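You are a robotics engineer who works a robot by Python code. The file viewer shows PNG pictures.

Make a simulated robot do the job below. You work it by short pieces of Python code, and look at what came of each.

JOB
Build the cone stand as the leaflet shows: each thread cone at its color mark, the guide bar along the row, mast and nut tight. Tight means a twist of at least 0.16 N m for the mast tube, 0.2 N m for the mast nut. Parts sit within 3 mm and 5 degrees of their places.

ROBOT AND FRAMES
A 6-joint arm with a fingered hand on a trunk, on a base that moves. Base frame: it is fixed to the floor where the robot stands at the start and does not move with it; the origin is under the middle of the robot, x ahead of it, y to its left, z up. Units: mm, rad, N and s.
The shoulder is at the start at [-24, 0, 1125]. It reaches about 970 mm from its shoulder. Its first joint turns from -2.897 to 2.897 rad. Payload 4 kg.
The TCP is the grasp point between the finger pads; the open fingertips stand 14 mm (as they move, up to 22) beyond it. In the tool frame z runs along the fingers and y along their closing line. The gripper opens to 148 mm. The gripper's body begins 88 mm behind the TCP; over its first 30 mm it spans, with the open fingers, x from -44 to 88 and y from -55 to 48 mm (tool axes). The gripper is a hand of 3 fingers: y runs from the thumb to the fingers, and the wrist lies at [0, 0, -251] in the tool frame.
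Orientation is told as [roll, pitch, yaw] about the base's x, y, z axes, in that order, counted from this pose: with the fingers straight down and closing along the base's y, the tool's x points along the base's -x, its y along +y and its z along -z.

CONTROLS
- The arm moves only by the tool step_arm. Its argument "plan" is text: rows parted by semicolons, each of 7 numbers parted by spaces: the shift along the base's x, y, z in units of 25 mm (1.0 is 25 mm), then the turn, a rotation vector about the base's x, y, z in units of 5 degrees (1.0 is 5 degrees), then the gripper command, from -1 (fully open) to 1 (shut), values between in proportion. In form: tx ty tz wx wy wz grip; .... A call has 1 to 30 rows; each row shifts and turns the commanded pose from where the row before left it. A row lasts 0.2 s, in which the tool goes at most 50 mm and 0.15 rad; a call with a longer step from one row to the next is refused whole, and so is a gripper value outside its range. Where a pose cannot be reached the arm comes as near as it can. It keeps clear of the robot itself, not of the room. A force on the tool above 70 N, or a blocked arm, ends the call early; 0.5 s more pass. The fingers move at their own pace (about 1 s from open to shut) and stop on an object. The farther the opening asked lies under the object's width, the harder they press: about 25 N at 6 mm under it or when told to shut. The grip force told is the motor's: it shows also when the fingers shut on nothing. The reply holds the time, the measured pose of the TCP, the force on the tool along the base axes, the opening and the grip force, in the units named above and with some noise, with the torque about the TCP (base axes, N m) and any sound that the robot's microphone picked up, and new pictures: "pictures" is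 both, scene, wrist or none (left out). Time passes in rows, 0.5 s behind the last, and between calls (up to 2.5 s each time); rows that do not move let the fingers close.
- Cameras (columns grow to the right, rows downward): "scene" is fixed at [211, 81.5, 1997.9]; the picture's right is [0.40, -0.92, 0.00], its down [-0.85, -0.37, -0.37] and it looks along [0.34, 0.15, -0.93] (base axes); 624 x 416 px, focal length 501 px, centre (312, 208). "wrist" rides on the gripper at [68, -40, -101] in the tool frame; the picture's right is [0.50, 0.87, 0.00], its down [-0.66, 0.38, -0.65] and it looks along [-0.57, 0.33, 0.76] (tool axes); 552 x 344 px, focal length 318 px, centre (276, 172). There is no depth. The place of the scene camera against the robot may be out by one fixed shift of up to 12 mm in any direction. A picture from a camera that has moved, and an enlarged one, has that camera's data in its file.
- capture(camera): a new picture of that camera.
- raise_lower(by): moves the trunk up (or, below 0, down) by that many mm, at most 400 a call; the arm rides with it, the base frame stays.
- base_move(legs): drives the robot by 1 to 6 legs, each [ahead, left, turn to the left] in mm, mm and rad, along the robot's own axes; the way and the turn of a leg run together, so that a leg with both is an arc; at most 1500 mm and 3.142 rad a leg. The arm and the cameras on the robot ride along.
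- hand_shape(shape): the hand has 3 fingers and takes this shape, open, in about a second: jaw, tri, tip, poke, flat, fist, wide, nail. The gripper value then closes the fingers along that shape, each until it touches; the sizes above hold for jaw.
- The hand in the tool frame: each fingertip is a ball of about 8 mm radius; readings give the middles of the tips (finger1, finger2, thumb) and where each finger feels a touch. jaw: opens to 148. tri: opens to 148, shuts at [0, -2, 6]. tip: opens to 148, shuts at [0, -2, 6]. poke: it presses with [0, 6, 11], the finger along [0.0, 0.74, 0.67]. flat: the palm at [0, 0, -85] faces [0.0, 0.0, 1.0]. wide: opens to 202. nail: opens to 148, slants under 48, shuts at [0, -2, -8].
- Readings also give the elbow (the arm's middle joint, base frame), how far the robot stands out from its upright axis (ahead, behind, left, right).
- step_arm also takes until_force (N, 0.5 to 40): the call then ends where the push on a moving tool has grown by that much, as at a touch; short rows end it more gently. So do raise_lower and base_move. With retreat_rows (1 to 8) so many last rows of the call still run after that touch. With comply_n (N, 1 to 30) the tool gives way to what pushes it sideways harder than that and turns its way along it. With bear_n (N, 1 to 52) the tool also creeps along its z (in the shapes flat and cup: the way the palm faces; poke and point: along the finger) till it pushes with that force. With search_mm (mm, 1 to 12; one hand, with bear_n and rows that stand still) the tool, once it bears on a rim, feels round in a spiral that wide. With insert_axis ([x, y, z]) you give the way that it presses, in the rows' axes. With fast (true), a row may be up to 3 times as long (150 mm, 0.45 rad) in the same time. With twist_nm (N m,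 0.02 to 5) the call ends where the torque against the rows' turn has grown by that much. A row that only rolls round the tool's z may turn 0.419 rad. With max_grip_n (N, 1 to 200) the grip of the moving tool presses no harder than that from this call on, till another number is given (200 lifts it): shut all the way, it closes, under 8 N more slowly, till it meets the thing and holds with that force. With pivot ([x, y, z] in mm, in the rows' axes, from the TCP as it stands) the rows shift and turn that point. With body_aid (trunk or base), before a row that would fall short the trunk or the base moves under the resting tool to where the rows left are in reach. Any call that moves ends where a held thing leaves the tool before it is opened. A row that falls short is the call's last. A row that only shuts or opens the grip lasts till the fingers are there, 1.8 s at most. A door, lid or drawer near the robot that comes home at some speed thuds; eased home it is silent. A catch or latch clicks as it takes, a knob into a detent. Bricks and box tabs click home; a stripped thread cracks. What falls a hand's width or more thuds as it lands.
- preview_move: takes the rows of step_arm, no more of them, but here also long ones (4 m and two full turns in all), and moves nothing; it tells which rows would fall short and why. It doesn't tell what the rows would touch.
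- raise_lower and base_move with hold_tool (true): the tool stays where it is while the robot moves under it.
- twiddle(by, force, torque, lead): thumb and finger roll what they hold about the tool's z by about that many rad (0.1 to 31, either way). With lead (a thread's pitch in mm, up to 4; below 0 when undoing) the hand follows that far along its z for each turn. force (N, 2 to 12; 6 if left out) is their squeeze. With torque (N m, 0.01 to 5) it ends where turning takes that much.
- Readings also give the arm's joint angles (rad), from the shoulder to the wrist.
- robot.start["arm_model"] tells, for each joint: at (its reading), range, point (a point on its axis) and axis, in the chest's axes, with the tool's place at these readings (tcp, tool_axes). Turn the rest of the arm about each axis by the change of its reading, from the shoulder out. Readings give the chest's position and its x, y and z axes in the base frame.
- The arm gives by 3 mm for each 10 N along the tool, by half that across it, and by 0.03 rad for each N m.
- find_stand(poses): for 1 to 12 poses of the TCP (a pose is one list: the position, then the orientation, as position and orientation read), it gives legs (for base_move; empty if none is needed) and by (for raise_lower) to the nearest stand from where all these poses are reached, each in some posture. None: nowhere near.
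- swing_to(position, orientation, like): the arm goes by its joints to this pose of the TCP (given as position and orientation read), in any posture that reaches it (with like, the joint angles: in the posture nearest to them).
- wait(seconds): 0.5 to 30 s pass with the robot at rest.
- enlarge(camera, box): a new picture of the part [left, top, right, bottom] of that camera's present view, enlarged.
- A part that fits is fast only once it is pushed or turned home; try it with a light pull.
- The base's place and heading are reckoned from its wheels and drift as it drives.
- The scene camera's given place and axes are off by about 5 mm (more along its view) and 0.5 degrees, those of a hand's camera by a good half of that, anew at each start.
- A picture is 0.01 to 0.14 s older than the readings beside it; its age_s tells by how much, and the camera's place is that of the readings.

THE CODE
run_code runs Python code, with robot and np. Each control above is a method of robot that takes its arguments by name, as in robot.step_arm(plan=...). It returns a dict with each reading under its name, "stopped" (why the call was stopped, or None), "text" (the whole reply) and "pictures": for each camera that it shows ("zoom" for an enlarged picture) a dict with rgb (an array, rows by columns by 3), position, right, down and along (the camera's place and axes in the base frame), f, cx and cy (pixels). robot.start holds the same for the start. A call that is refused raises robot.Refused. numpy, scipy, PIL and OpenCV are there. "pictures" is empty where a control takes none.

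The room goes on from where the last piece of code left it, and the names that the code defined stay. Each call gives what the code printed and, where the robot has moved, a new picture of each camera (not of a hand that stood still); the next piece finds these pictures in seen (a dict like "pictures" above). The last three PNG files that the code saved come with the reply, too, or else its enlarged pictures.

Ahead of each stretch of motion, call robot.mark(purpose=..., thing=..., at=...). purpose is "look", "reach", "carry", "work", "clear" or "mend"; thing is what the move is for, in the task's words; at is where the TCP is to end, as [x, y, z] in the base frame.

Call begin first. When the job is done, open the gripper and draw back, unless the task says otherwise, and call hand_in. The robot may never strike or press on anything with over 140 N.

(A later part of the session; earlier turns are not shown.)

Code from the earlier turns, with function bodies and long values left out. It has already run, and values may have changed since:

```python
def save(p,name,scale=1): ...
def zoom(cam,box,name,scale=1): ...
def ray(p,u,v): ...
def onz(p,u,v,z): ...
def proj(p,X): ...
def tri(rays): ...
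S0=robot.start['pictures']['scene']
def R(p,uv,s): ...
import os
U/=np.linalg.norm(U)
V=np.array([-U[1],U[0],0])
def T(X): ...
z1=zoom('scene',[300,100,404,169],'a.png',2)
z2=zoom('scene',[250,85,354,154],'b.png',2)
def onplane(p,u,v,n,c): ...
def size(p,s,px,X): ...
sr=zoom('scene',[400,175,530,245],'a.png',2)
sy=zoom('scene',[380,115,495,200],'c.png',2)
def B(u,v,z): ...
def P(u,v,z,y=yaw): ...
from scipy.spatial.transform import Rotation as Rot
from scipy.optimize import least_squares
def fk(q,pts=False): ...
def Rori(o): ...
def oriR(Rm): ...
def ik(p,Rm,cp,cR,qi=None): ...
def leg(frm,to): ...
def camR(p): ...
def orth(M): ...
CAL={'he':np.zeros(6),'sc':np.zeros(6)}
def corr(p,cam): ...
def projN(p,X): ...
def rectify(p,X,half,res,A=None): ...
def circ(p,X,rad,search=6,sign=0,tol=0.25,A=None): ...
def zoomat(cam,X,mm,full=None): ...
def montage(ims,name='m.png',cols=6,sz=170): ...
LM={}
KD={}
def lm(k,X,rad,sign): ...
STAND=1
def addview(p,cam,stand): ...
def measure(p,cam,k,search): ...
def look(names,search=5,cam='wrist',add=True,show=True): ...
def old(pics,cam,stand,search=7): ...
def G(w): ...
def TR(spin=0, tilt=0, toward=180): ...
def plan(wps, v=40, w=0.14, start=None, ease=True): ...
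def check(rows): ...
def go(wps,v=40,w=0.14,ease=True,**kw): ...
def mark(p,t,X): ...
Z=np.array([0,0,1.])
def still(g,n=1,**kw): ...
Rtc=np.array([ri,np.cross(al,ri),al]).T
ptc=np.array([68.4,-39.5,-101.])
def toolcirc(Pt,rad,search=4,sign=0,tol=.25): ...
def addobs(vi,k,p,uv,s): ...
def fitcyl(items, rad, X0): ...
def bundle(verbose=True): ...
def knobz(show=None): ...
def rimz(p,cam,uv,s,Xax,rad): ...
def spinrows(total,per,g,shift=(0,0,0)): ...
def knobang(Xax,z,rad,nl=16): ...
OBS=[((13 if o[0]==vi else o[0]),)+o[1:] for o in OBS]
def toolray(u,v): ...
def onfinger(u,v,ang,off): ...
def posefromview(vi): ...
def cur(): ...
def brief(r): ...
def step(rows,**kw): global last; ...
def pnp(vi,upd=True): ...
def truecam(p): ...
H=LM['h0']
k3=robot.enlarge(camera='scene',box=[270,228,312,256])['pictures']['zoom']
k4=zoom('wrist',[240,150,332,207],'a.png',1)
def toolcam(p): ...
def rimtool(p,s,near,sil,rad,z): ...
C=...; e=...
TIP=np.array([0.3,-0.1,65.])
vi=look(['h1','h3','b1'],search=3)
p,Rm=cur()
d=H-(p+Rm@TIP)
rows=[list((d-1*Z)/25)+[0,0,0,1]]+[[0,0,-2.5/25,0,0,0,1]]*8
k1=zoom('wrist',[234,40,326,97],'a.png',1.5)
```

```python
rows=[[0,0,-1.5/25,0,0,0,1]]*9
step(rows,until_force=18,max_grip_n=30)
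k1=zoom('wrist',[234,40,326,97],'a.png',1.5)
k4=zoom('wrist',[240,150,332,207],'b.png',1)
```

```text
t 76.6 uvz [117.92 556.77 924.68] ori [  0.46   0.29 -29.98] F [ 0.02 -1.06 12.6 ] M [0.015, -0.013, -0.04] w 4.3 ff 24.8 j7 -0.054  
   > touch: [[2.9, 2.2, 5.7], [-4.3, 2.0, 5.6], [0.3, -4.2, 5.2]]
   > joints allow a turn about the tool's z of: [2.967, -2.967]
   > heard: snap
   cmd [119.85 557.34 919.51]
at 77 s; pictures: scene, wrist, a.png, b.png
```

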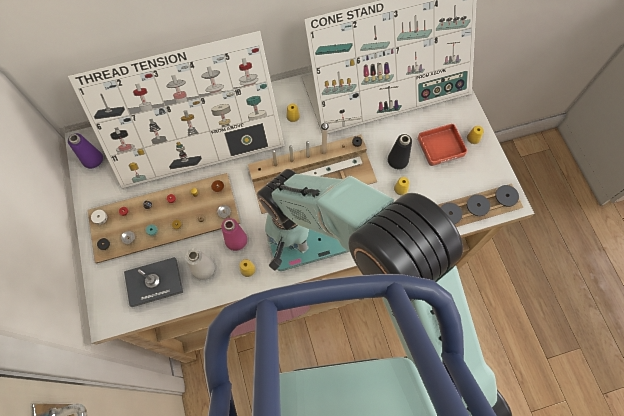

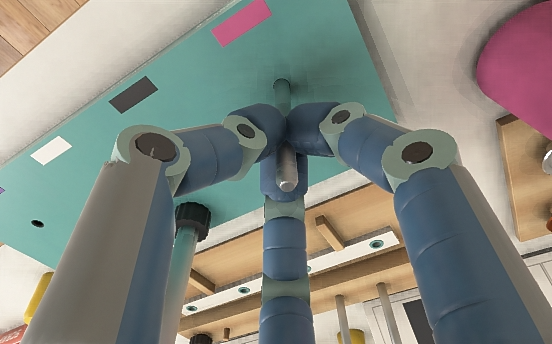

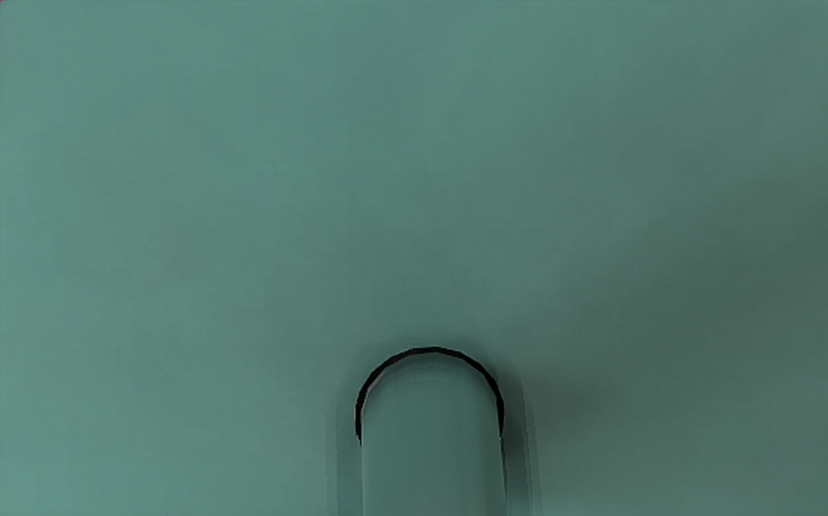

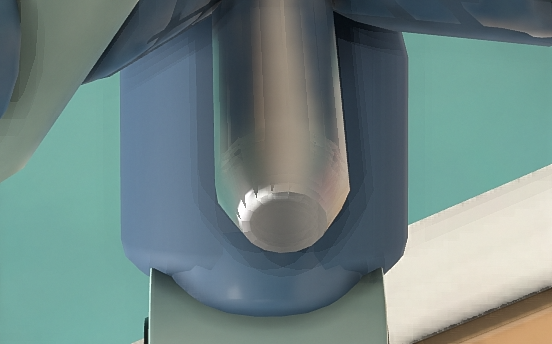

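```python
RADM={'h':4.33,'b':6.18,'bc':3.57,'y':4.55,'d':4.95,'nut':3.35,'pink':8.3,'white':8.3,'black':8.3,'purple':8.3}
def radof(k): return RADM.get(k,RADM.get(k[0]))
AVAIL=set(['h1','h2','h3','b1','b2','bc','b3','b4','y0','y1','y2','y3','pink','white','black','purple','d0','d1','d2','d3'])
def locate(upd=True,search=3,show=False,maxn=8,maxd=480):
    full=robot.capture(camera='wrist')['pictures']['wrist'];vi=addview(full,'wrist',STAND);ims=[];got=[]
    tc=corr(truecam(full),'wrist');img=np.asarray(full['rgb']).astype(int)
    for k in sorted(AVAIL,key=lambda k:np.linalg.norm(LM[k]-tc['position'])):
        if np.linalg.norm(LM[k]-tc['position'])>maxd or len(got)>=maxn: break
        uv=proj(tc,LM[k])
        if (LM[k]-tc['position'])@tc['along']<20 or not(9<uv[0]<543 and 9<uv[1]<335): continue
        p=zoomat('wrist',LM[k],radof(k)*1.5+search+1,truecam(full))
        if p is None: continue
        pc=corr(truecam(p),'wrist');Xc,rad,e,dbg=circ(pc,LM[k],radof(k),search,KD[k][1],tol=.1);uv=proj(pc,Xc)
        g=dbg.astype(float);n=dbg.shape[0]//2
        blue=((g[...,2]-g[...,1]>6)&(g[...,2]-g[...,0]>18))[n//3:-n//3,n//3:-n//3].mean()
        ok=abs(rad/radof(k)-1)<0.035 and e<(0.15 if k in('b1','b2','b3','b4') else 0.03) and (blue<0.02 or k=='purple')
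        ims.append((k+('' if ok else ' X'),dbg))
        if ok: got.append((vi,k,np.array([(uv[0]-p['cx'])/p['f'],(uv[1]-p['cy'])/p['f']])))
    if show and ims: montage(ims,sz=120,cols=8)
    OBS.extend(got);print('view',vi,[g[1] for g in got])
    if len(got)<2: print('too few marks');return None
    pnp(vi,upd);return vi
PINS=[None,B(137.5,776.4,945.6),B(179.5,777.0,945.6),B(221.5,777.6,945.6)]
def release_up(w,dz_relax=0):
    step([[0,0,dz_relax/25,0,0,0,G(w)],[0,0,0,0,0,0,G(w)]])
p,Rm=cur();X=PINS[1]
mark('clear','spool pin 1',p+55*Z)
release_up(22,4)
p,Rm=cur()
mark('reach','spool pin 2',X-18*Z)
go([(p+50*Z,None,G(24),25),(B(125,670,1000),TR(-30)),(X+45*Z,),(X+18*Z,None,None,20)])
locate(show=True)
```

```text
t 77.5 uvz [117.93 556.79 924.59] ori [  0.4    0.29 -29.98] F [-0.45  0.24 -0.2 ] M [-0.012, -0.029, -0.01] w 21.8 ff 0.1 j7 -0.052  
   > joints allow a turn about the tool's z of: [2.967, -2.967]
   cmd [119.85 557.34 923.51]
t 80.2 uvz [137.02 775.81 964.41] ori [  0.11  -0.06 -29.92] F [-0.59  0.23 -0.7 ] M [0.005, 0.022, 0.02] w 24.4 ff 0.0 j7 -0.257  
   > joints allow a turn about the tool's z of: [3.142, -2.618]
   cmd [137.5 776.4 963.6]
view 18 ['b2', 'bc', 'b3', 'b4']
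pnp [137.61 775.72 964.9 ] minus cmd [ 0.11 -0.68  1.3 ] rot [ 0.19 -0.    0.1 ] res [0.05, 0.11, 0.07, 0.02]
at 80 s; pictures: scene, wrist, m.png
```

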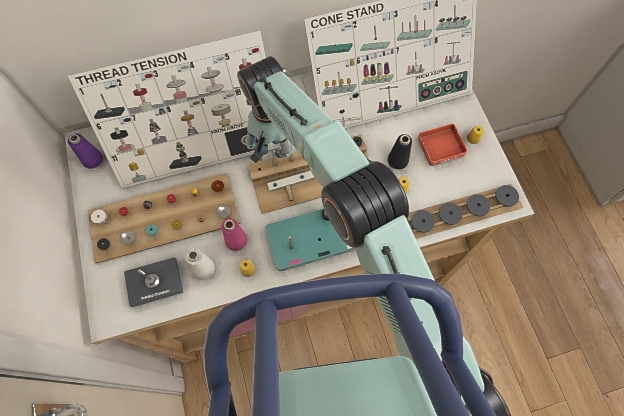

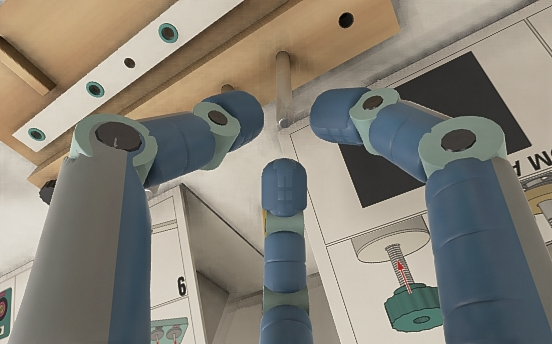

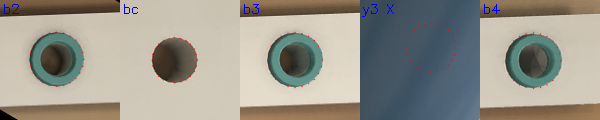

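```python
Xc,rad,e,dbg=circ(corr(truecam(zoomat('wrist',PINS[1],8)),'wrist'),PINS[1],2.4,2);print('pin top',T(Xc),rad,e)
e1=zoom('wrist',[130,110,400,344],'a.png',2)
e2=zoom('scene',[225,10,345,160],'b.png',2)
```

```text
pin top [137.8  776.73 945.6 ] 2.493447591873486 0.015476134769291047
at 80 s; pictures: a.png, b.png
```

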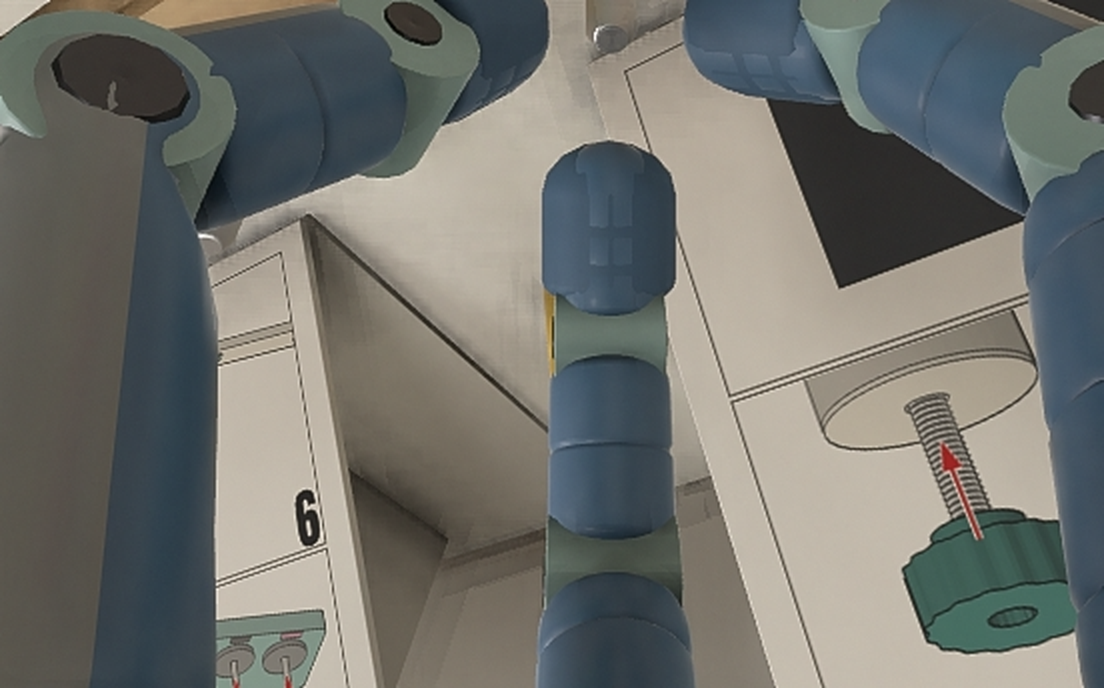

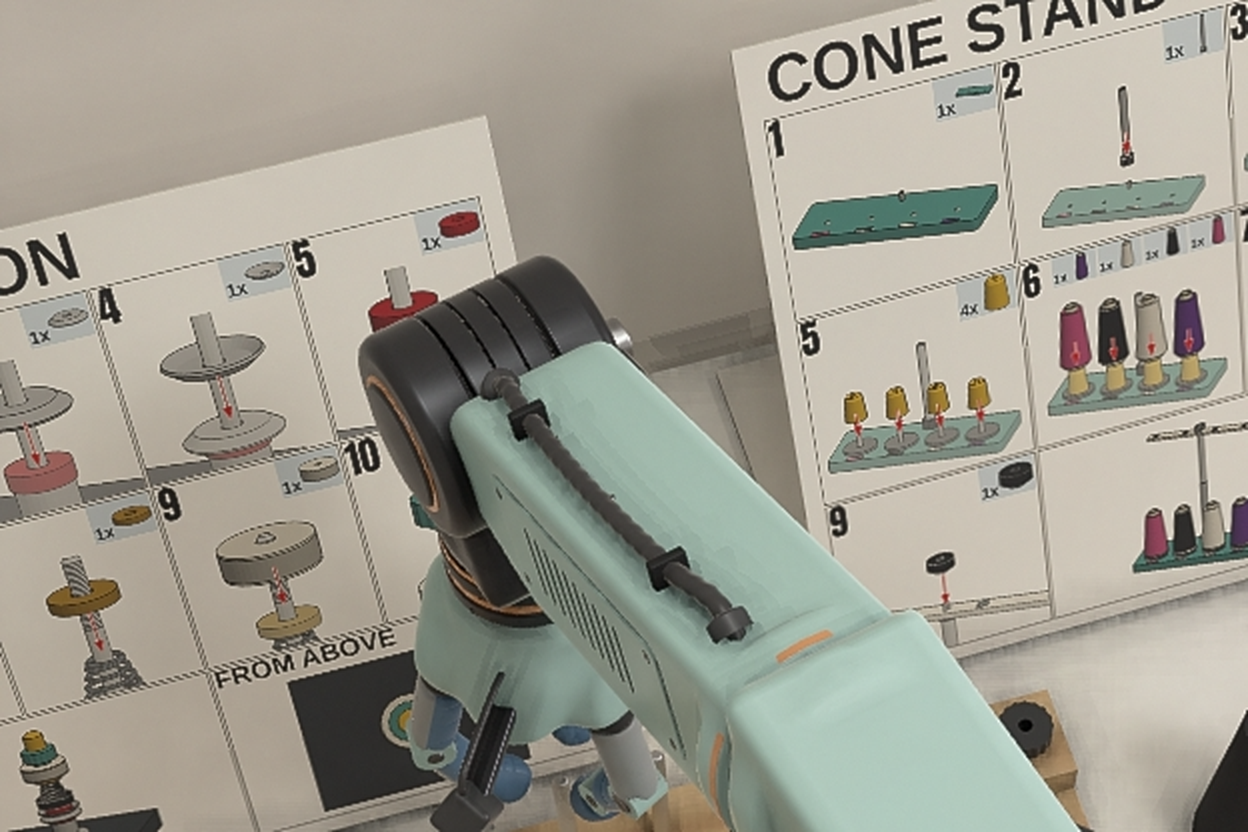

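```python
cw=corr(truecam(e1),'wrist');cs=lambda p:corr(p,'scene')
def edge_pt(pc,a,b,s,ps,uv,s2):
    o,d1=R(pc,a,s);_,d2=R(pc,b,s);n=np.cross(d1,d2);return onplane(ps,uv[0]/s2,uv[1]/s2,n,n@o)
LR_b=edge_pt(cw,(588,62),(776,688),2,cs(z2),(413,738),2);LR_t=edge_pt(cw,(588,62),(776,688),2,cs(e2),(486,116),2)
RL_b,e=tri([R(cw,(301,218),2),R(cs(z1),(268,417),2)]);RL_t=edge_pt(cw,(301,218),(369,688),2,cs(e2),(731,51),2)
print(T(LR_b),T(LR_t),T(RL_b),e,T(RL_t))
print('corner',T(tri([R(cw,(588,62),2),R(cs(z2),(413,738),2)])[0]))
for k,uv in {'tabFL':(90,343),'tabFR':(535,213),'tabBL':(67,131),'L_bl':(122,187),'R_br':(472,94)}.items(): print(k,T(onz(cs(S0),*uv,849)))
print('L_tl',T(onz(cs(S0),68,62,LR_t[2])))
print('holder bottom z for r=17,17.5,18',[rimz(z2,'scene',(518,446),2,LM['y3'],r_) for r_ in(17,17.5,18)],size(cs(z2),2,161,LM['y3']-44*Z),size(cs(z2),2,111,LM['y3']))
print('cone',size(cs(sy),2,208,LM['black']-108*Z),size(cs(sy),2,150,LM['black']-8*Z),size(cs(sy),2,93,LM['black']),'disc',size(cs(sr),2,222,LM['d0']))
```

```text
[172.66 830.44 856.27] [ 170.58  977.35 1120.35] [275.76 834.87 858.95] [0.8074003854459504, 0.8074003854460705] [ 271.12  977.38 1126.01]
corner [172.67 830.45 856.18]
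tabFL [-367.15  470.48  849.  ]
tabFR [717.79 488.73 849.  ]
tabBL [-366.68 1034.16  849.  ]
L_bl [-248.23  832.84  849.  ]
R_br [702.16 852.45 849.  ]
L_tl [-243.75 1008.18 1120.35]
holder bottom z for r=17,17.5,18 [np.float64(850.9904969165639), np.float64(851.7974478335136), np.float64(852.6043987504631)] 35.64981902708356 23.82519749476684
cone 54.05553860681176 36.1461694283211 22.269950014421696 disc 55.38514127337198
at 80 s; pictures: none, as the robot has not moved
```

```python
ZT=852.
def handpts(w):
    P_=[]
    for a in np.radians([30,150,270]):
        e=np.array([np.cos(a),np.sin(a),0]);rt=w/2+8
        ch=[(rt,6,10),(min(rt+17,rt*0.75+22),-16,13),(42.5+0.28*w,-44,16),(33,-90,14)]
        for (r0,z0,s0),(r1,z1_,s1) in zip(ch[:-1],ch[1:]):
            for t in np.linspace(0,1,6): P_.append(np.r_[e*(r0+t*(r1-r0))+Z*(z0+t*(z1_-z0)),s0+t*(s1-s0)])
    for z in np.arange(-96,-260,-12):
        for a in np.radians(np.arange(0,360,20)): P_.append([38*np.cos(a),38*np.sin(a),z,10 if z>-140 else 7])
    for t in np.linspace(0,1,6): P_.append([(40+42*t)*.866,-(40+42*t)*.5,-125+18*t,9+9*t*t])
    for z in(-230,-251,-275): P_.append([0,0,z,62])
    return np.array(P_)
OB={}
def cyl(k,X,z0,z1,r0,r1=None): OB[k]=('c',T(np.array(X))[:2],z0,z1,r0,r0 if r1 is None else r1)
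def box(k,c,half,Rm=np.eye(3)): OB[k]=('b',np.array(c,float),np.array(half,float),Rm)
ln=np.arctan2(147,265);Rl=Rot.from_rotvec([-ln,0,0]).as_matrix()
box('leafL',[-37,905,988],[210,2,152],Rl);box('leafR',[487,911,991],[214,2,153],Rot.from_rotvec([0,0,0.02]).as_matrix()@Rl)
box('wallL',[-475,700,1000],[100,900,1000]);box('wallB',[200,1140,1000],[900,100,1000]);box('table',[176,755,ZT-20],[543,277,20])
box('plate',[224,577,862],[140,55,10]);box('rack',[225,778,863],[148,20,11]);box('scrap',[558,722,864],[56,48,13])
cyl('mast',LM['stud'],872,1022,7);cyl('knob',LM['stud'],872,889,13.5);cyl('um',LM['um'],874,1009,6);cyl('umc',LM['um'],992,997,9.2);cyl('nut',LM['nut'],874,885,13)
cyl('pin0',LM['h0'],872,944,4)
for i in (1,2,3): cyl(f'pin{i}',PINS[i],874,946,4)
for k in('pink','white','black','purple'): cyl(k,LM[k],852,956,27,18);cyl(k+'_t',LM[k],956,964,11.2)
for i in range(4): cyl(f'y{i}',LM[f'y{i}'],852,894,18,12);cyl(f'd{i}',LM[f'd{i}'],864,868,27.7)
cyl('tension',B(-200,545,0),852,935,8)
TM=np.array([U,V,Z])
def dists(Q):
    out={}
    for k,o in OB.items():
        if o[0]=='c':
            _,c,z0,z1_,r0,r1=o;zc=np.clip(Q[:,2],z0,z1_);dr=np.linalg.norm(Q[:,:2]-c,axis=1)-(r0+(r1-r0)*(zc-z0)/(z1_-z0));dz=np.abs(Q[:,2]-zc)
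            d=np.where(dz>0,np.hypot(np.maximum(dr,0),dz),dr)
        else:
            q=np.abs((Q[:,:3]-o[1])@o[3])-o[2];d=np.linalg.norm(np.maximum(q,0),axis=1)+np.minimum(q.max(1),0)
        out[k]=d-Q[:,3]
    return out
HELD={'pts':None}
def clear_at(p,Rm,w,held=True):
    H_=handpts(w)
    if held and HELD['pts'] is not None: H_=np.vstack([H_,HELD['pts']])
    Q=np.c_[(p+H_[:,:3]@Rm.T)@TM.T,H_[:,3]];return {k:float(d.min()) for k,d in dists(Q).items()}
def clearance(rows,start=None,w=None,lim=15):
    p,Rm=cur() if start is None else start;best={}
    for i,row in enumerate(rows):
        for t in(0.5,0.5):
            p=p+np.array(row[:3])*25*t;Rm=Rot.from_rotvec(np.radians(np.array(row[3:6])*5*t)).as_matrix()@Rm
            for k,d in clear_at(p,Rm,w if w is not None else max(74*(1-row[6]),HELD.get('w',0))).items():
                if d<best.get(k,(1e9,))[0]: best[k]=(round(d,1),i)
    return {k:b for k,b in sorted(best.items(),key=lambda a:a[1]) if b[0]<lim}
def go(wps,v=40,w=0.14,ease=True,ok=(),need=3,dry=False,**kw):
    rows=plan(wps,v,w,ease=ease);c=clearance(rows);print(len(rows),'rows; near:',c)
    if dry: return rows
    bad={k:b for k,b in c.items() if b[0]<need and k not in ok}
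    if bad: raise RuntimeError('clearance %s'%bad)
    if len(rows)<=30:
        t=check(rows)
        if 'every row' not in t: print('NOT MOVED:',t);raise RuntimeError('reach')
    for i in range(0,len(rows),30):
        r=step(rows[i:i+30],**kw)
        if r['stopped']: break
    return r
def hold(w,*segs):
    HELD['w']=w;HELD['pts']=np.array([[0,0,z,r] for z0,z1_,r in segs for z in np.linspace(z0,z1_,max(2,int(abs(z1_-z0)/8)))]) if segs else None
def pickpin(i,Xt):
    Xg=np.r_[Xt[:2],927.5]+B(-0.15,-0.25,0);OB.pop(f'pin{i}')
    go([(Xg,TR(-30),G(18))],v=18)
    still(1,max_grip_n=25);hold(4,(-14,61,4))
pickpin(1,Xc)
p,Rm=cur();H=LM['h1']
mark('carry','spool pin 2',H+55*Z)
go([(p+20*Z,None,None,10),(p+50*Z,None,None,25),(B(138,650,1010),TR(-8)),(B(165,566,1005),TR(10)),(np.r_[H[:2],975],None,None,25),(np.r_[H[:2],950],None,None,18)],v=35,ok=('rack',))
locate()
k1=zoom('wrist',[234,30,326,87],'a.png',1.5)
```

```text
4 rows; near: {}
t 81.5 uvz [137.5  776.76 927.27] ori [  0.11  -0.06 -29.92] F [-1.13 -0.1  -0.9 ] M [0.032, 0.038, 0.03] w 18.1 ff 0.2 j7 -0.257  
   > joints allow a turn about the tool's z of: [3.142, -2.618]
   cmd [137.65 776.48 927.5 ]
t 82.6 uvz [137.34 776.85 927.28] ori [  0.11  -0.06 -29.92] F [-0.09  0.21  0.1 ] M [-0.028, -0.003, 0.0] w 4.0 ff 17.2 j7 -0.257  
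   > mean force: [-0.28, 0.32, 0.24]
   > touch: [[3.6, 1.9, 5.2], [-3.4, 2.3, 4.6], [0.0, -4.0, 4.9]]
   > joints allow a turn about the tool's z of: [3.142, -2.618]
   cmd [137.65 776.48 927.5 ]
14 rows; near: {'rack': (-10.6, 0), 'table': (11.4, 0), 'plate': (13.0, 13)}
t 85.8 uvz [187.78 558.83 949.89] ori [-0.11 -0.29  9.56] F [-0.73  0.22  0.1 ] M [-0.022, 0.005, 0.03] w 4.0 ff 17.6 j7 -0.901  
   > touch: [[3.9, 0.8, 6.2], [-3.0, 2.7, 4.6], [-0.1, -3.8, 4.8]]
   > joints allow a turn about the tool's z of: [3.84, -2.094]
   cmd [189.1  558.33 950.  ]
view 19 ['h1', 'h2', 'h3', 'b2', 'bc', 'b1']
pnp [188.29 558.86 950.11] minus cmd [-0.81  0.54  0.11] rot [ 0.11 -0.15 -0.34] res [0.03, 0.02, 0.01, 0.02, 0.05, 0.02]
at 86 s; pictures: scene, wrist, a.png
```

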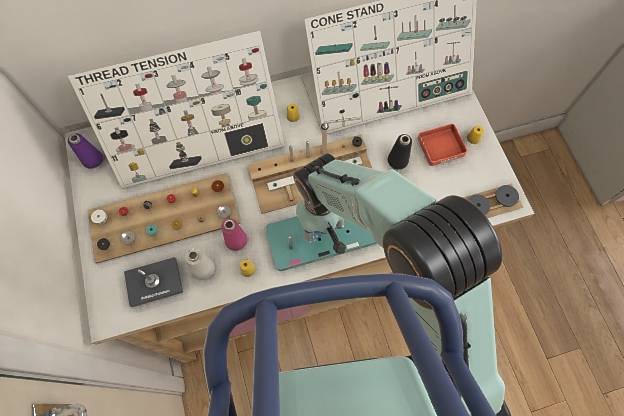

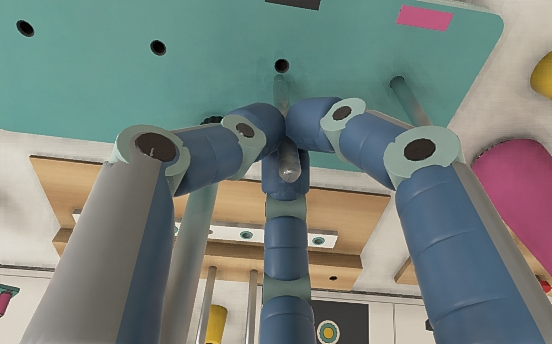

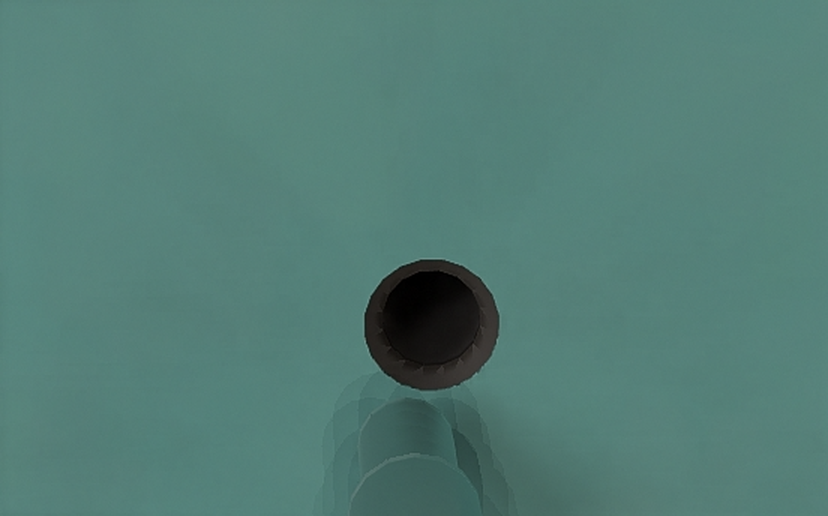

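```python
k4=zoom('wrist',[240,150,332,207],'a.png',1.5)
k1=zoom('wrist',[234,55,326,112],'b.png',1.5)
k3=zoom('scene',[295,220,347,255],'c.png',1.5)
```

```text
at 86 s; pictures: a.png, b.png, c.png
```

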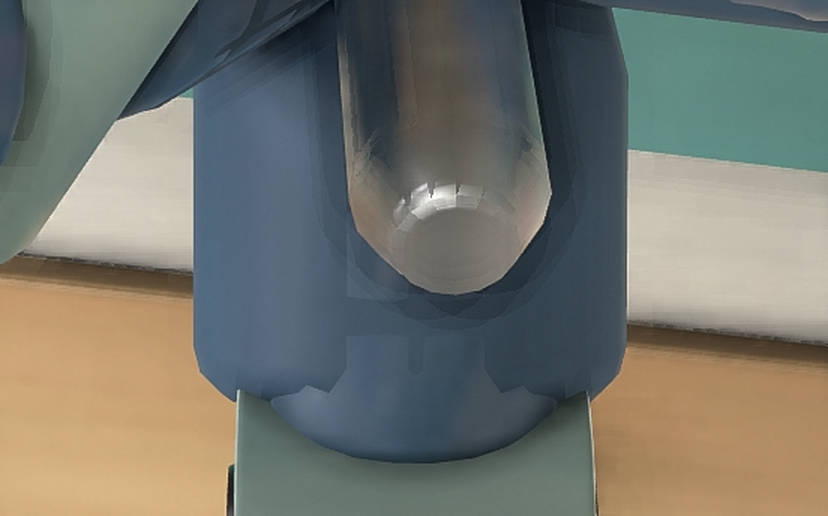

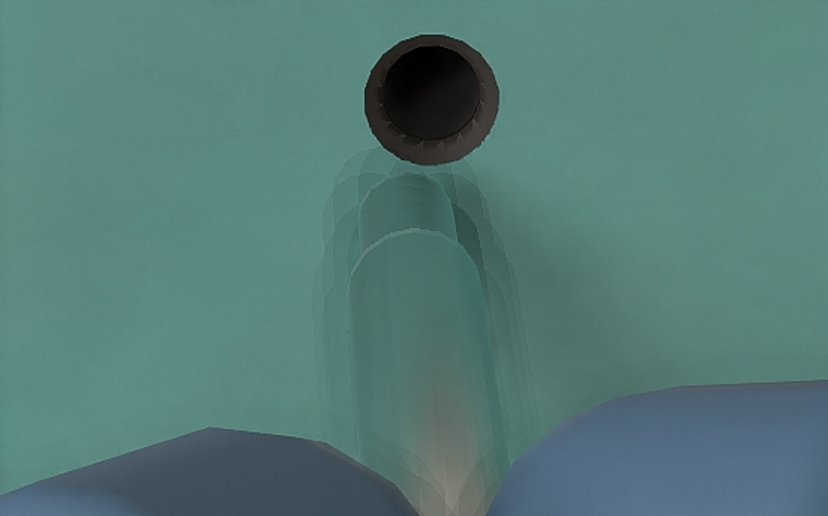

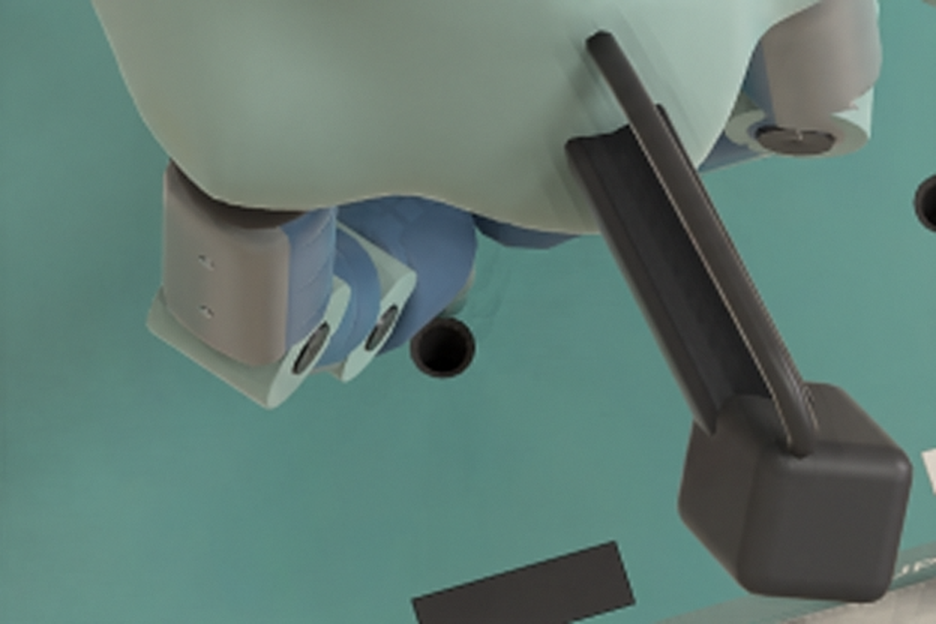

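```python
def fitrod(topobs,rims,ztop,grip=(-0.7,0.2),sz=1.0):
    # topobs: (picture, scale, pixel); rims: (picture, scale, near pixel, silhouette pixels, radius, distance from the top)
    def f(x):
        Tp=x[:3];ax=np.array([x[3],x[4],1]);ax/=np.linalg.norm(ax);r=[]
        o,d=R(toolcam(topobs[0]),topobs[2],topobs[1]);r+=list(np.cross(Tp-o,d)/0.1)
        for p_,s,near,sil,rad,L_ in rims:
            C=Tp+ax*L_;pc=toolcam(p_);X=onplane(pc,near[0]/s,near[1]/s,ax,ax@C);r.append((np.linalg.norm(X-C)-rad)/0.25)
            for uv in sil:
                o,d=R(pc,uv,s);n=np.cross(d,ax);n/=np.linalg.norm(n);r.append((abs((C-o)@n)-rad)/0.1)
        g=Tp+ax*(5.3-Tp[2])/ax[2];r+=list((g[:2]-grip)/0.6);r.append((Tp[2]-ztop)/sz)
        return r
    s_=least_squares(f,[0,0,ztop,0,0]);x=s_.x;ax=np.array([x[3],x[4],1]);ax/=np.linalg.norm(ax)
    print('top',x[:3],'tilt deg',np.degrees(x[3:]),'res',np.round(s_.fun,1).tolist());return x[:3],ax
Tp,ax=fitrod((k4,1.5,(455,246)),[(k1,1.5,(413,229),[(349,300),(483,295)],3.9,71.7),(k1,1.5,(405,174),[(359,222),(454,220)],2.9,83)],-18)
TIP=Tp+83*ax;print('tip',TIP)
def upright(ax,Rm):
    a=Rm@ax;n=np.cross(a,-Z);return Rot.from_rotvec(n/max(np.linalg.norm(n),1e-9)*np.arcsin(np.linalg.norm(n))).as_matrix()@Rm
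p,Rm=cur();Rn=upright(ax,Rm);pn=H+6*Z-Rn@TIP;print(T(pn-p))
go([(pn,Rn)],v=6,ok=('plate',),ease=False)
locate()
p,Rm=cur();print('tip-hole',T(p+Rm@TIP-H))
k1=zoom('wrist',[234,55,326,112],'b.png',1.5)
for f_ in('a.png','c.png'): os.remove(f_)
```

```text
top [  0.76   1.16 -17.4 ] tilt deg [-1.98 -1.69] res [-0.0, 0.0, -0.1, 1.2, -0.2, 0.2, -0.9, 0.1, -0.2, 1.1, 0.5, 0.6]
tip [-2.1  -1.29 65.51]
[ 1.47 -0.62 -6.71]
2 rows; near: {'plate': (6.5, 1), 'mast': (11.8, 1)}
t 86.7 uvz [189.79 558.9  943.83] ori [1.6  1.72 9.56] F [-0.15 -0.65 -0.8 ] M [-0.018, -0.037, 0.01] w 3.6 ff 17.7 j7 -0.99  
   > touch: [[4.1, 1.5, 6.5], [-3.1, 2.1, 5.2], [-0.2, -3.8, 4.5]]
   > joints allow a turn about the tool's z of: [4.014, -1.92]
   cmd [189.76 558.25 943.4 ]
view 20 ['h1', 'h2', 'h3', 'b2', 'b1']
pnp [189.5  559.1  943.74] minus cmd [-0.26  0.85  0.34] rot [ 0.18 -0.23 -0.04] res [0.05, 0.01, 0.01, 0.02, 0.03]
tip-hole [-0.    1.06  6.34]
at 87 s; pictures: scene, wrist, b.png
```

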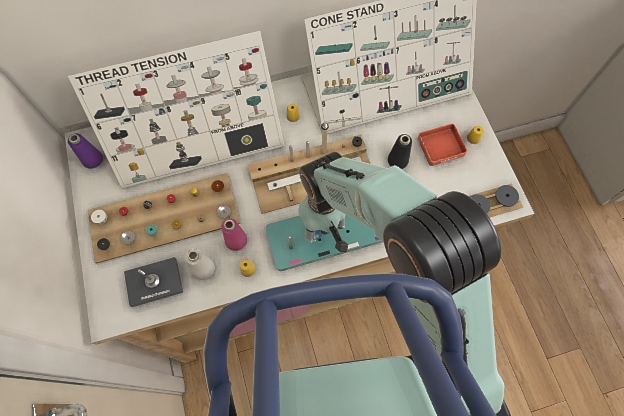

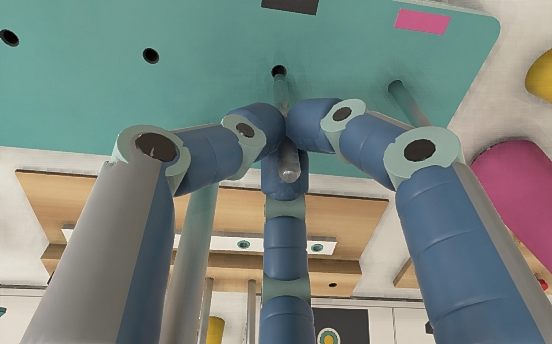

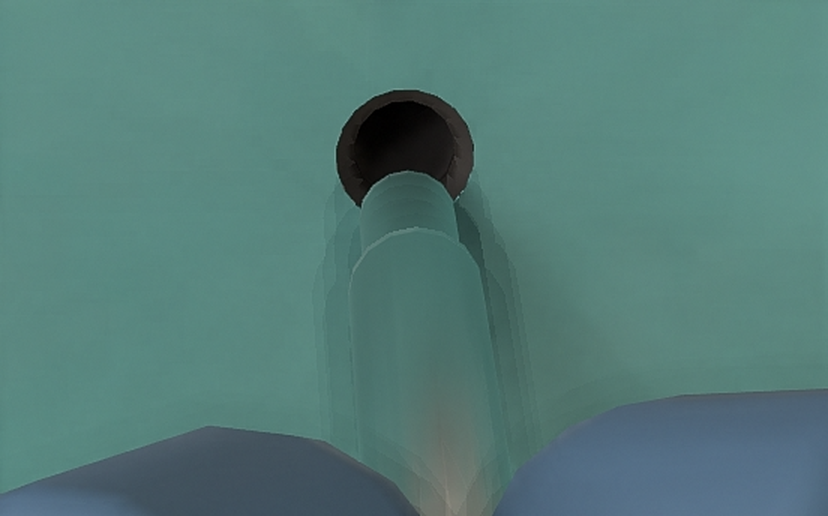

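```python
def insertpin(i,H,TIP,gain=0.8):
    p,Rm=cur();d=H-(p+Rm@TIP);hgt=-d[2];d[2]=0
    mark('work',f'spool pin {i+1}',p+d-(hgt+11)*Z)
    n=int(np.ceil((hgt+3)/2.5));rows=[list((d*gain-1*Z)/25)+[0,0,0,1]]+[[0,0,-(hgt+3)/n/25,0,0,0,1]]*n
    r=step(rows,until_force=4)
    p,Rm=cur();depth=H[2]-(p+Rm@TIP)[2];print('depth',round(depth,1))
    if depth<2.2: return False
    r=step([[0,0,-1.5/25,0,0,0,1]]*int(np.ceil((11.3-depth+5)/1.5)),until_force=16)
    return 'snap' in r['text']
ok=insertpin(1,H,TIP);print(ok)
k1=zoom('wrist',[234,55,326,112],'b.png',1)
```

```text
t 88.4 uvz [189.58 556.64 934.34] ori [1.49 1.6  9.62] F [-0.49  0.67 -1.8 ] M [-0.003, 0.028, 0.01] w 3.5 ff 25.4 j7 -0.986 STOP stopped in row 5: the force on the tool changed by as much as was asked; the commanded pose now lies on the row's line, as far along as the tool got
   > touch: [[3.4, 1.1, 4.5], [-2.8, 1.9, 5.2], [0.4, -3.8, 5.1]]
   > joints allow a turn about the tool's z of: [4.014, -1.92]
   cmd [189.5  558.25 934.31]
depth 3.1
t 90.7 uvz [190.43 558.15 925.3 ] ori [ 1.78  1.78 10.13] F [ 0.5  -0.81  9.4 ] M [-0.008, 0.006, 0.0] w 3.9 ff 25.5 j7 -1.007  
   > touch: [[3.6, 2.0, 5.0], [-3.7, 2.3, 4.2], [-0.5, -3.9, 5.1]]
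   > joints allow a turn about the tool's z of: [4.014, -1.92]
   > heard: snap
   cmd [189.5  558.25 920.81]
True
at 91 s; pictures: scene, wrist, b.png
```

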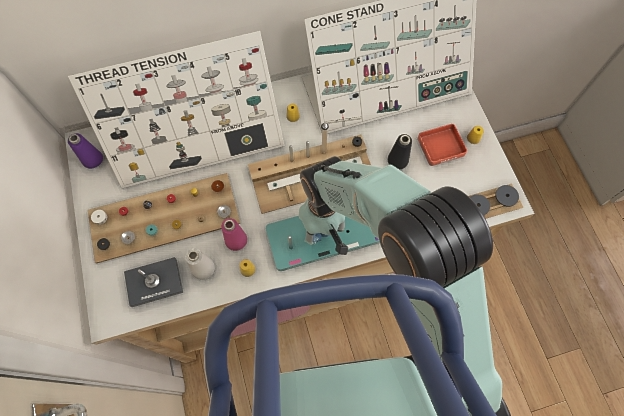

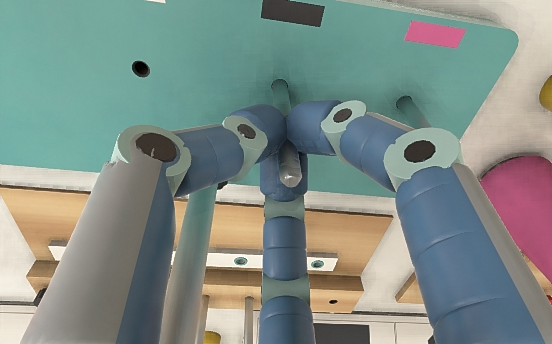

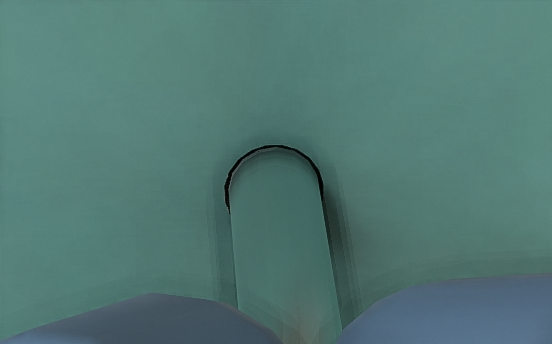

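```python
hold(0);AVAIL.discard('h1');p,Rm=cur();X=PINS[2]
mark('clear','spool pin 2',p+55*Z)
release_up(22,4);p,Rm=cur()
mark('reach','spool pin 3',X-18*Z)
go([(p+50*Z,None,G(24),25),(B(172,580,1040),TR(0)),(B(172,690,1040),TR(-20)),(X+48*Z,TR(-30)),(X+18*Z,None,None,20)])
cyl('pin1',LM['h1'],872,944,4)
locate()
def pintop(X):
    Xc,rad,e,dbg=circ(corr(truecam(zoomat('wrist',X,8)),'wrist'),X,2.45,2);print('pin top',T(Xc),T(Xc-X),round(rad,2),round(e,3));montage([('top',dbg)],sz=120)
    return Xc if np.linalg.norm(Xc-X)<1.5 else X
Xc=pintop(X)
```

```text
t 91.6 uvz [189.48 557.68 925.39] ori [ 1.78  1.95 10.07] F [ 0.44  0.68 -0.2 ] M [0.008, -0.006, -0.01] w 23.6 ff 0.1 j7 -1.007  
   > joints allow a turn about the tool's z of: [4.014, -1.92]
   cmd [189.5  558.25 924.81]
12 rows; near: {'mast': (5.8, 0), 'pin2': (9.8, 11)}
t 94.5 uvz [178.49 776.49 964.46] ori [  0.23   0.4  -29.8 ] F [-0.44  0.1  -0.1 ] M [-0.009, 0.021, 0.04] w 22.7 ff 0.0 j7 -0.332  
   > joints allow a turn about the tool's z of: [3.316, -2.618]
   cmd [179.5 777.  963.6]
view 21 ['bc', 'b3', 'y3', 'b4']
pnp [179.28 776.55 964.65] minus cmd [-0.22 -0.45  1.05] rot [-0.08  0.41  0.23] res [0.04, 0.12, 0.05, 0.05]
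pin top [179.6  777.88 945.6 ] [0.1  0.88 0.  ] 2.49 0.013
at 94 s; pictures: scene, wrist, m.png
```

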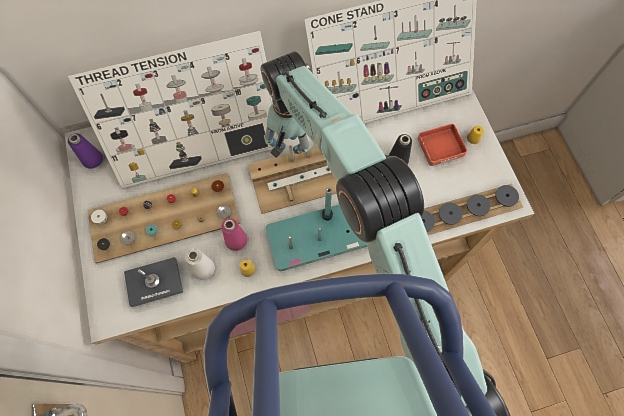

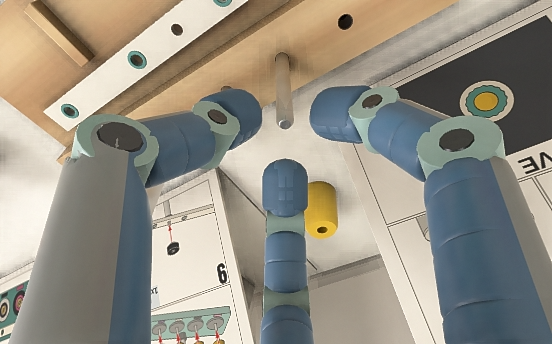

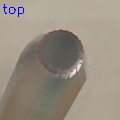

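```python
def pickpin(i,Xt):
    Xg=np.r_[Xt[:2],927.5]+B(-0.15,-0.25,0);OB.pop(f'pin{i}')
    go([(Xg,TR(-30),G(18))],v=18)
    still(1,max_grip_n=15);hold(4,(-14,61,4))
pickpin(2,Xc)
p,Rm=cur();H=LM['h2']
mark('carry','spool pin 3',H+55*Z)
go([(p+20*Z,None,None,10),(p+50*Z,None,None,25),(B(205,725,1030),TR(-25)),(B(266,635,1046),TR(-14)),(B(264,566,1025),TR(-10)),(np.r_[H[:2],985],None,None,25),(np.r_[H[:2],950],None,None,18)],v=35,ok=('rack',))
locate()
k4=zoom('wrist',[240,150,332,207],'a.png',1.5)
k1=zoom('wrist',[234,55,326,112],'b.png',1.5)
```

```text
4 rows; near: {}
t 95.7 uvz [178.43 777.67 926.82] ori [ -0.06  -0.11 -30.15] F [-0.78  0.    1.  ] M [-0.021, -0.009, 0.0] w 18.4 ff 0.0 j7 -0.316  
   > joints allow a turn about the tool's z of: [3.316, -2.618]
   cmd [179.45 777.63 927.5 ]
t 97.0 uvz [178.67 778.6  926.63] ori [ -0.06  -0.11 -30.15] F [0.14 0.01 0.9 ] M [0.018, -0.041, 0.01] w 4.0 ff 14.9 j7 -0.318  
   > mean force: [0.01, 0.04, 0.17]
   > touch: [[2.7, 2.0, 6.0], [-4.4, 2.1, 4.9], [-1.0, -3.8, 5.1]]
   > joints allow a turn about the tool's z of: [3.316, -2.618]
   cmd [179.45 777.63 927.5 ]
16 rows; near: {'rack': (-10.6, 0), 'table': (11.4, 0), 'plate': (13.0, 15)}
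t 100.6 uvz [259.05 559.45 950.41] ori [-0.23 -0.17 -9.92] F [ 0.06  0.08 -0.6 ] M [0.023, -0.019, 0.01] w 4.0 ff 14.9 j7 -0.75  
   > touch: [[3.3, 1.2, 6.1], [-3.7, 1.6, 5.2], [-1.1, -4.2, 4.8]]
   > joints allow a turn about the tool's z of: [3.665, -2.269]
   cmd [259.04 559.51 949.99]
view 22 ['h2', 'h3', 'y1', 'bc', 'b4']
pnp [259.34 559.56 951.07] minus cmd [0.3  0.05 1.07] rot [-0.04 -0.26  0.14] res [0.02, 0.01, 0.06, 0.02, 0.04]
at 101 s; pictures: scene, wrist, a.png, b.png
```

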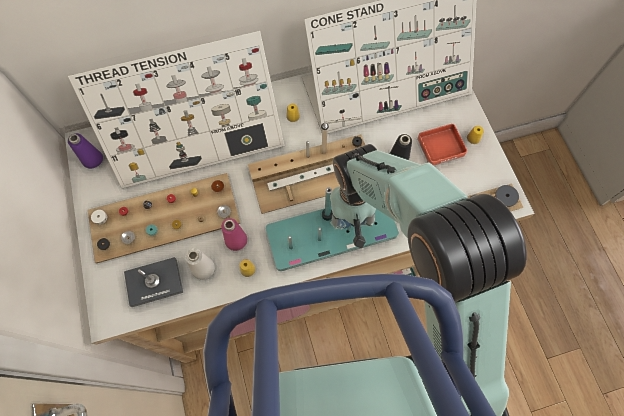

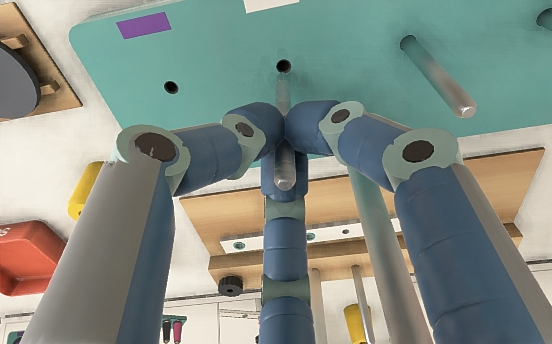

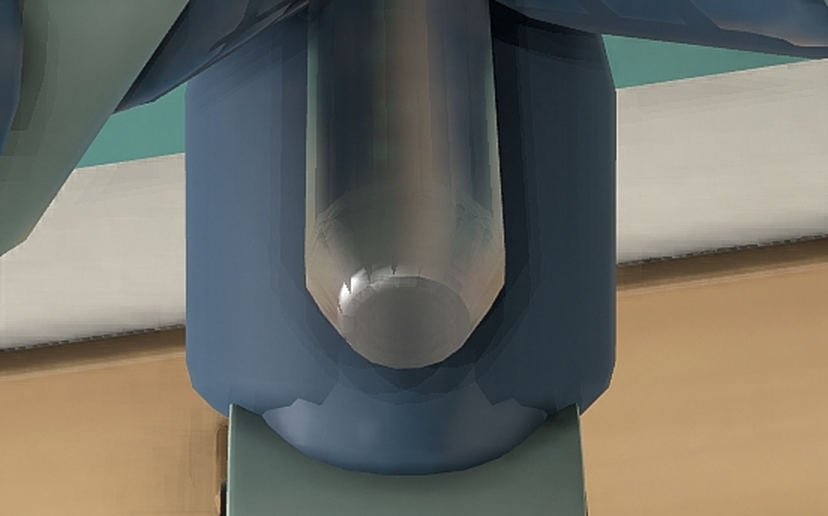

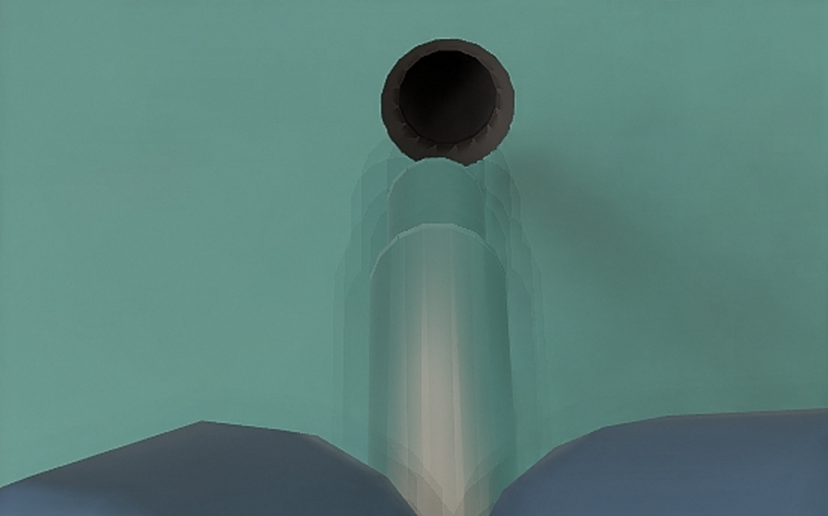

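```python
Tp,ax=fitrod((k4,1.5,(405,321)),[(k1,1.5,(438,224),[(371,295),(507,295)],3.9,71.7),(k1,1.5,(436,157),[(388,205),(484,205)],2.9,83)],-18.3)
TIP=Tp+83*ax;p,Rm=cur();print('tip',TIP,T(p+Rm@TIP-H))
def insertpin(i,H,TIP,gain=0.9):
    p,Rm=cur();d=H-(p+Rm@TIP);hgt=-d[2];d[2]=0
    mark('work',f'spool pin {i+1}',p+d-(hgt+11)*Z)
    n=int(np.ceil((hgt+1)/3));rows=[list((d*gain-3*Z)/25)+[0,0,0,1]]+[[0,0,-(hgt+1)/n/25,0,0,0,1]]*n
    r=step(rows,until_force=4)
    p,Rm=cur();depth=H[2]-(p+Rm@TIP)[2];print('depth',round(depth,1))
    if depth<2.2: return False
    r=step([[0,0,-1.5/25,0,0,0,1]]*int(np.ceil((11.3-depth+5)/1.5)),until_force=16,max_grip_n=25)
    return 'snap' in r['text']
if np.degrees(np.linalg.norm(ax[:2]))<2.5:
    ok=insertpin(2,H,TIP);print(ok)
k1=zoom('wrist',[234,55,326,112],'b.png',1)
```

```text
top [ -2.01   0.5  -19.47] tilt deg [ 1.74 -0.83] res [-0.0, -0.2, 0.1, 0.8, -0.2, 0.3, -0.7, 0.2, -0.3, -0.9, -0.1, -1.2]
tip [ 0.51 -0.7  63.49] [ 0.8  -0.84 15.78]
t 102.7 uvz [258.95 559.05 932.53] ori [-0.23 -0.17 -9.92] F [ 0.17 -0.27 -1.6 ] M [-0.028, -0.003, -0.02] w 4.1 ff 15.0 j7 -0.747 STOP stopped in row 7: the force on the tool changed by as much as was asked; the commanded pose now lies on the row's line, as far along as the tool got
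   > touch: [[2.5, 0.9, 5.6], [-4.1, 2.0, 4.2], [-1.1, -4.2, 5.1]]
   > joints allow a turn about the tool's z of: [3.665, -2.269]
   cmd [258.62 560.31 932.53]
depth 2.8
t 105.2 uvz [259.1  559.   924.11] ori [ 0.06 -0.29 -9.92] F [-0.1  -0.44 13.  ] M [-0.008, 0.006, 0.01] w 4.7 ff 24.8 j7 -0.749  
   > touch: [[3.3, 1.5, 4.3], [-3.5, 3.1, 5.3], [-1.1, -3.0, 4.7]]
   > joints allow a turn about the tool's z of: [3.665, -2.269]
   > heard: snap
   cmd [258.62 560.31 917.53]
True
at 105 s; pictures: scene, wrist, b.png
```

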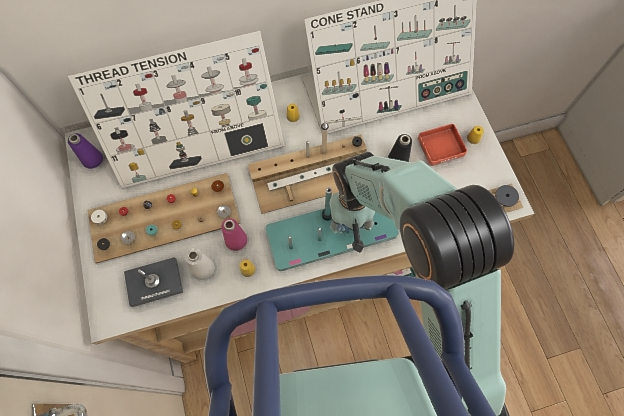

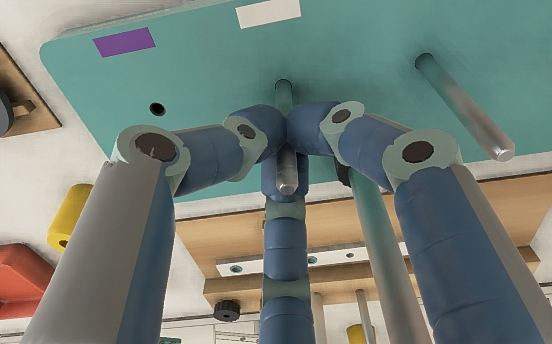

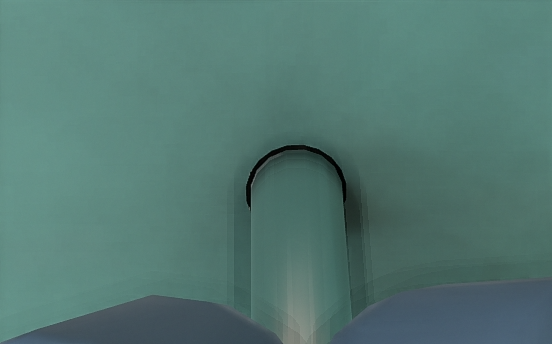

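```python
hold(0);AVAIL.discard('h2');p,Rm=cur();X=PINS[3]
mark('clear','spool pin 3',p+55*Z)
release_up(22,5);p,Rm=cur()
mark('reach','spool pin 4',X-10*Z)
go([(p+50*Z,None,G(24),25),(B(262,575,1042),TR(-12)),(B(240,690,1050),TR(-25)),(X+80*Z,TR(-30)),(X+22*Z,None,None,22)])
cyl('pin2',LM['h2'],872,944,4)
locate()
Xc=pintop(X)
print(clear_at(np.r_[Xc[:2],936],TR(-30),18))
```

```text
t 106.1 uvz [259.02 560.24 923.73] ori [-0.17 -0.17 -9.92] F [-0.24 -0.45  0.2 ] M [0.008, -0.006, 0.0] w 24.4 ff 0.0 j7 -0.747  
   > joints allow a turn about the tool's z of: [3.665, -2.269]
   cmd [258.62 560.31 922.53]
13 rows; near: {'mast': (6.9, 0), 'pin3': (12.3, 12)}
t 109.2 uvz [220.35 775.74 969.38] ori [  0.34   0.11 -30.26] F [-0.64  0.8   0.6 ] M [0.033, 0.024, -0.01] w 23.2 ff 0.0 j7 -0.389  
   > joints allow a turn about the tool's z of: [3.316, -2.618]
   cmd [221.49 777.6  967.6 ]
view 23 ['b3', 'b4', 'y3']
pnp [220.98 776.59 970.13] minus cmd [-0.52 -1.01  2.53] rot [ 0.08  0.18 -0.22] res [0.11, 0.04, 0.04]
pin top [221.51 778.35 945.6 ] [0.01 0.75 0.  ] 2.49 0.013
{'leafL': 76.55787549649511, 'leafR': 58.505183767105024, 'wallL': 532.9736304724405, 'wallB': 199.65081025791403, 'table': 68.0, 'plate': 128.65670277346868, 'rack': 46.0, 'scrap': 260.38765143947074, 'mast': 82.71941286797927, 'knob': 127.29369415682581, 'um': 13.024728152825425, 'umc': 16.405018827125915, 'nut': 107.83930623828175, 'pin0': 168.66378742232413, 'pin3': 2.3625609006743318, 'pink': 187.29344353098287, 'pink_t': 190.30871614368917, 'white': 281.64803479896216, 'white_t': 285.9849528139278, 'black': 164.741021619746, 'black_t': 170.6276175332826, 'purple': 471.2767044044122, 'purple_t': 477.7446169943947, 'y0': 254.7567703642834, 'd0': 259.8684877593644, 'y1': 194.57358586478978, 'd1': 309.11208473621855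, 'y2': 389.02391892612525, 'd2': 366.10222789549465, 'y3': 99.58355834208919, 'd3': 430.32842033357224, 'tension': 401.82600266594613, 'pin1': 157.78822891957566, 'pin2': 161.8803702984633}
at 109 s; pictures: scene, wrist, m.png
```

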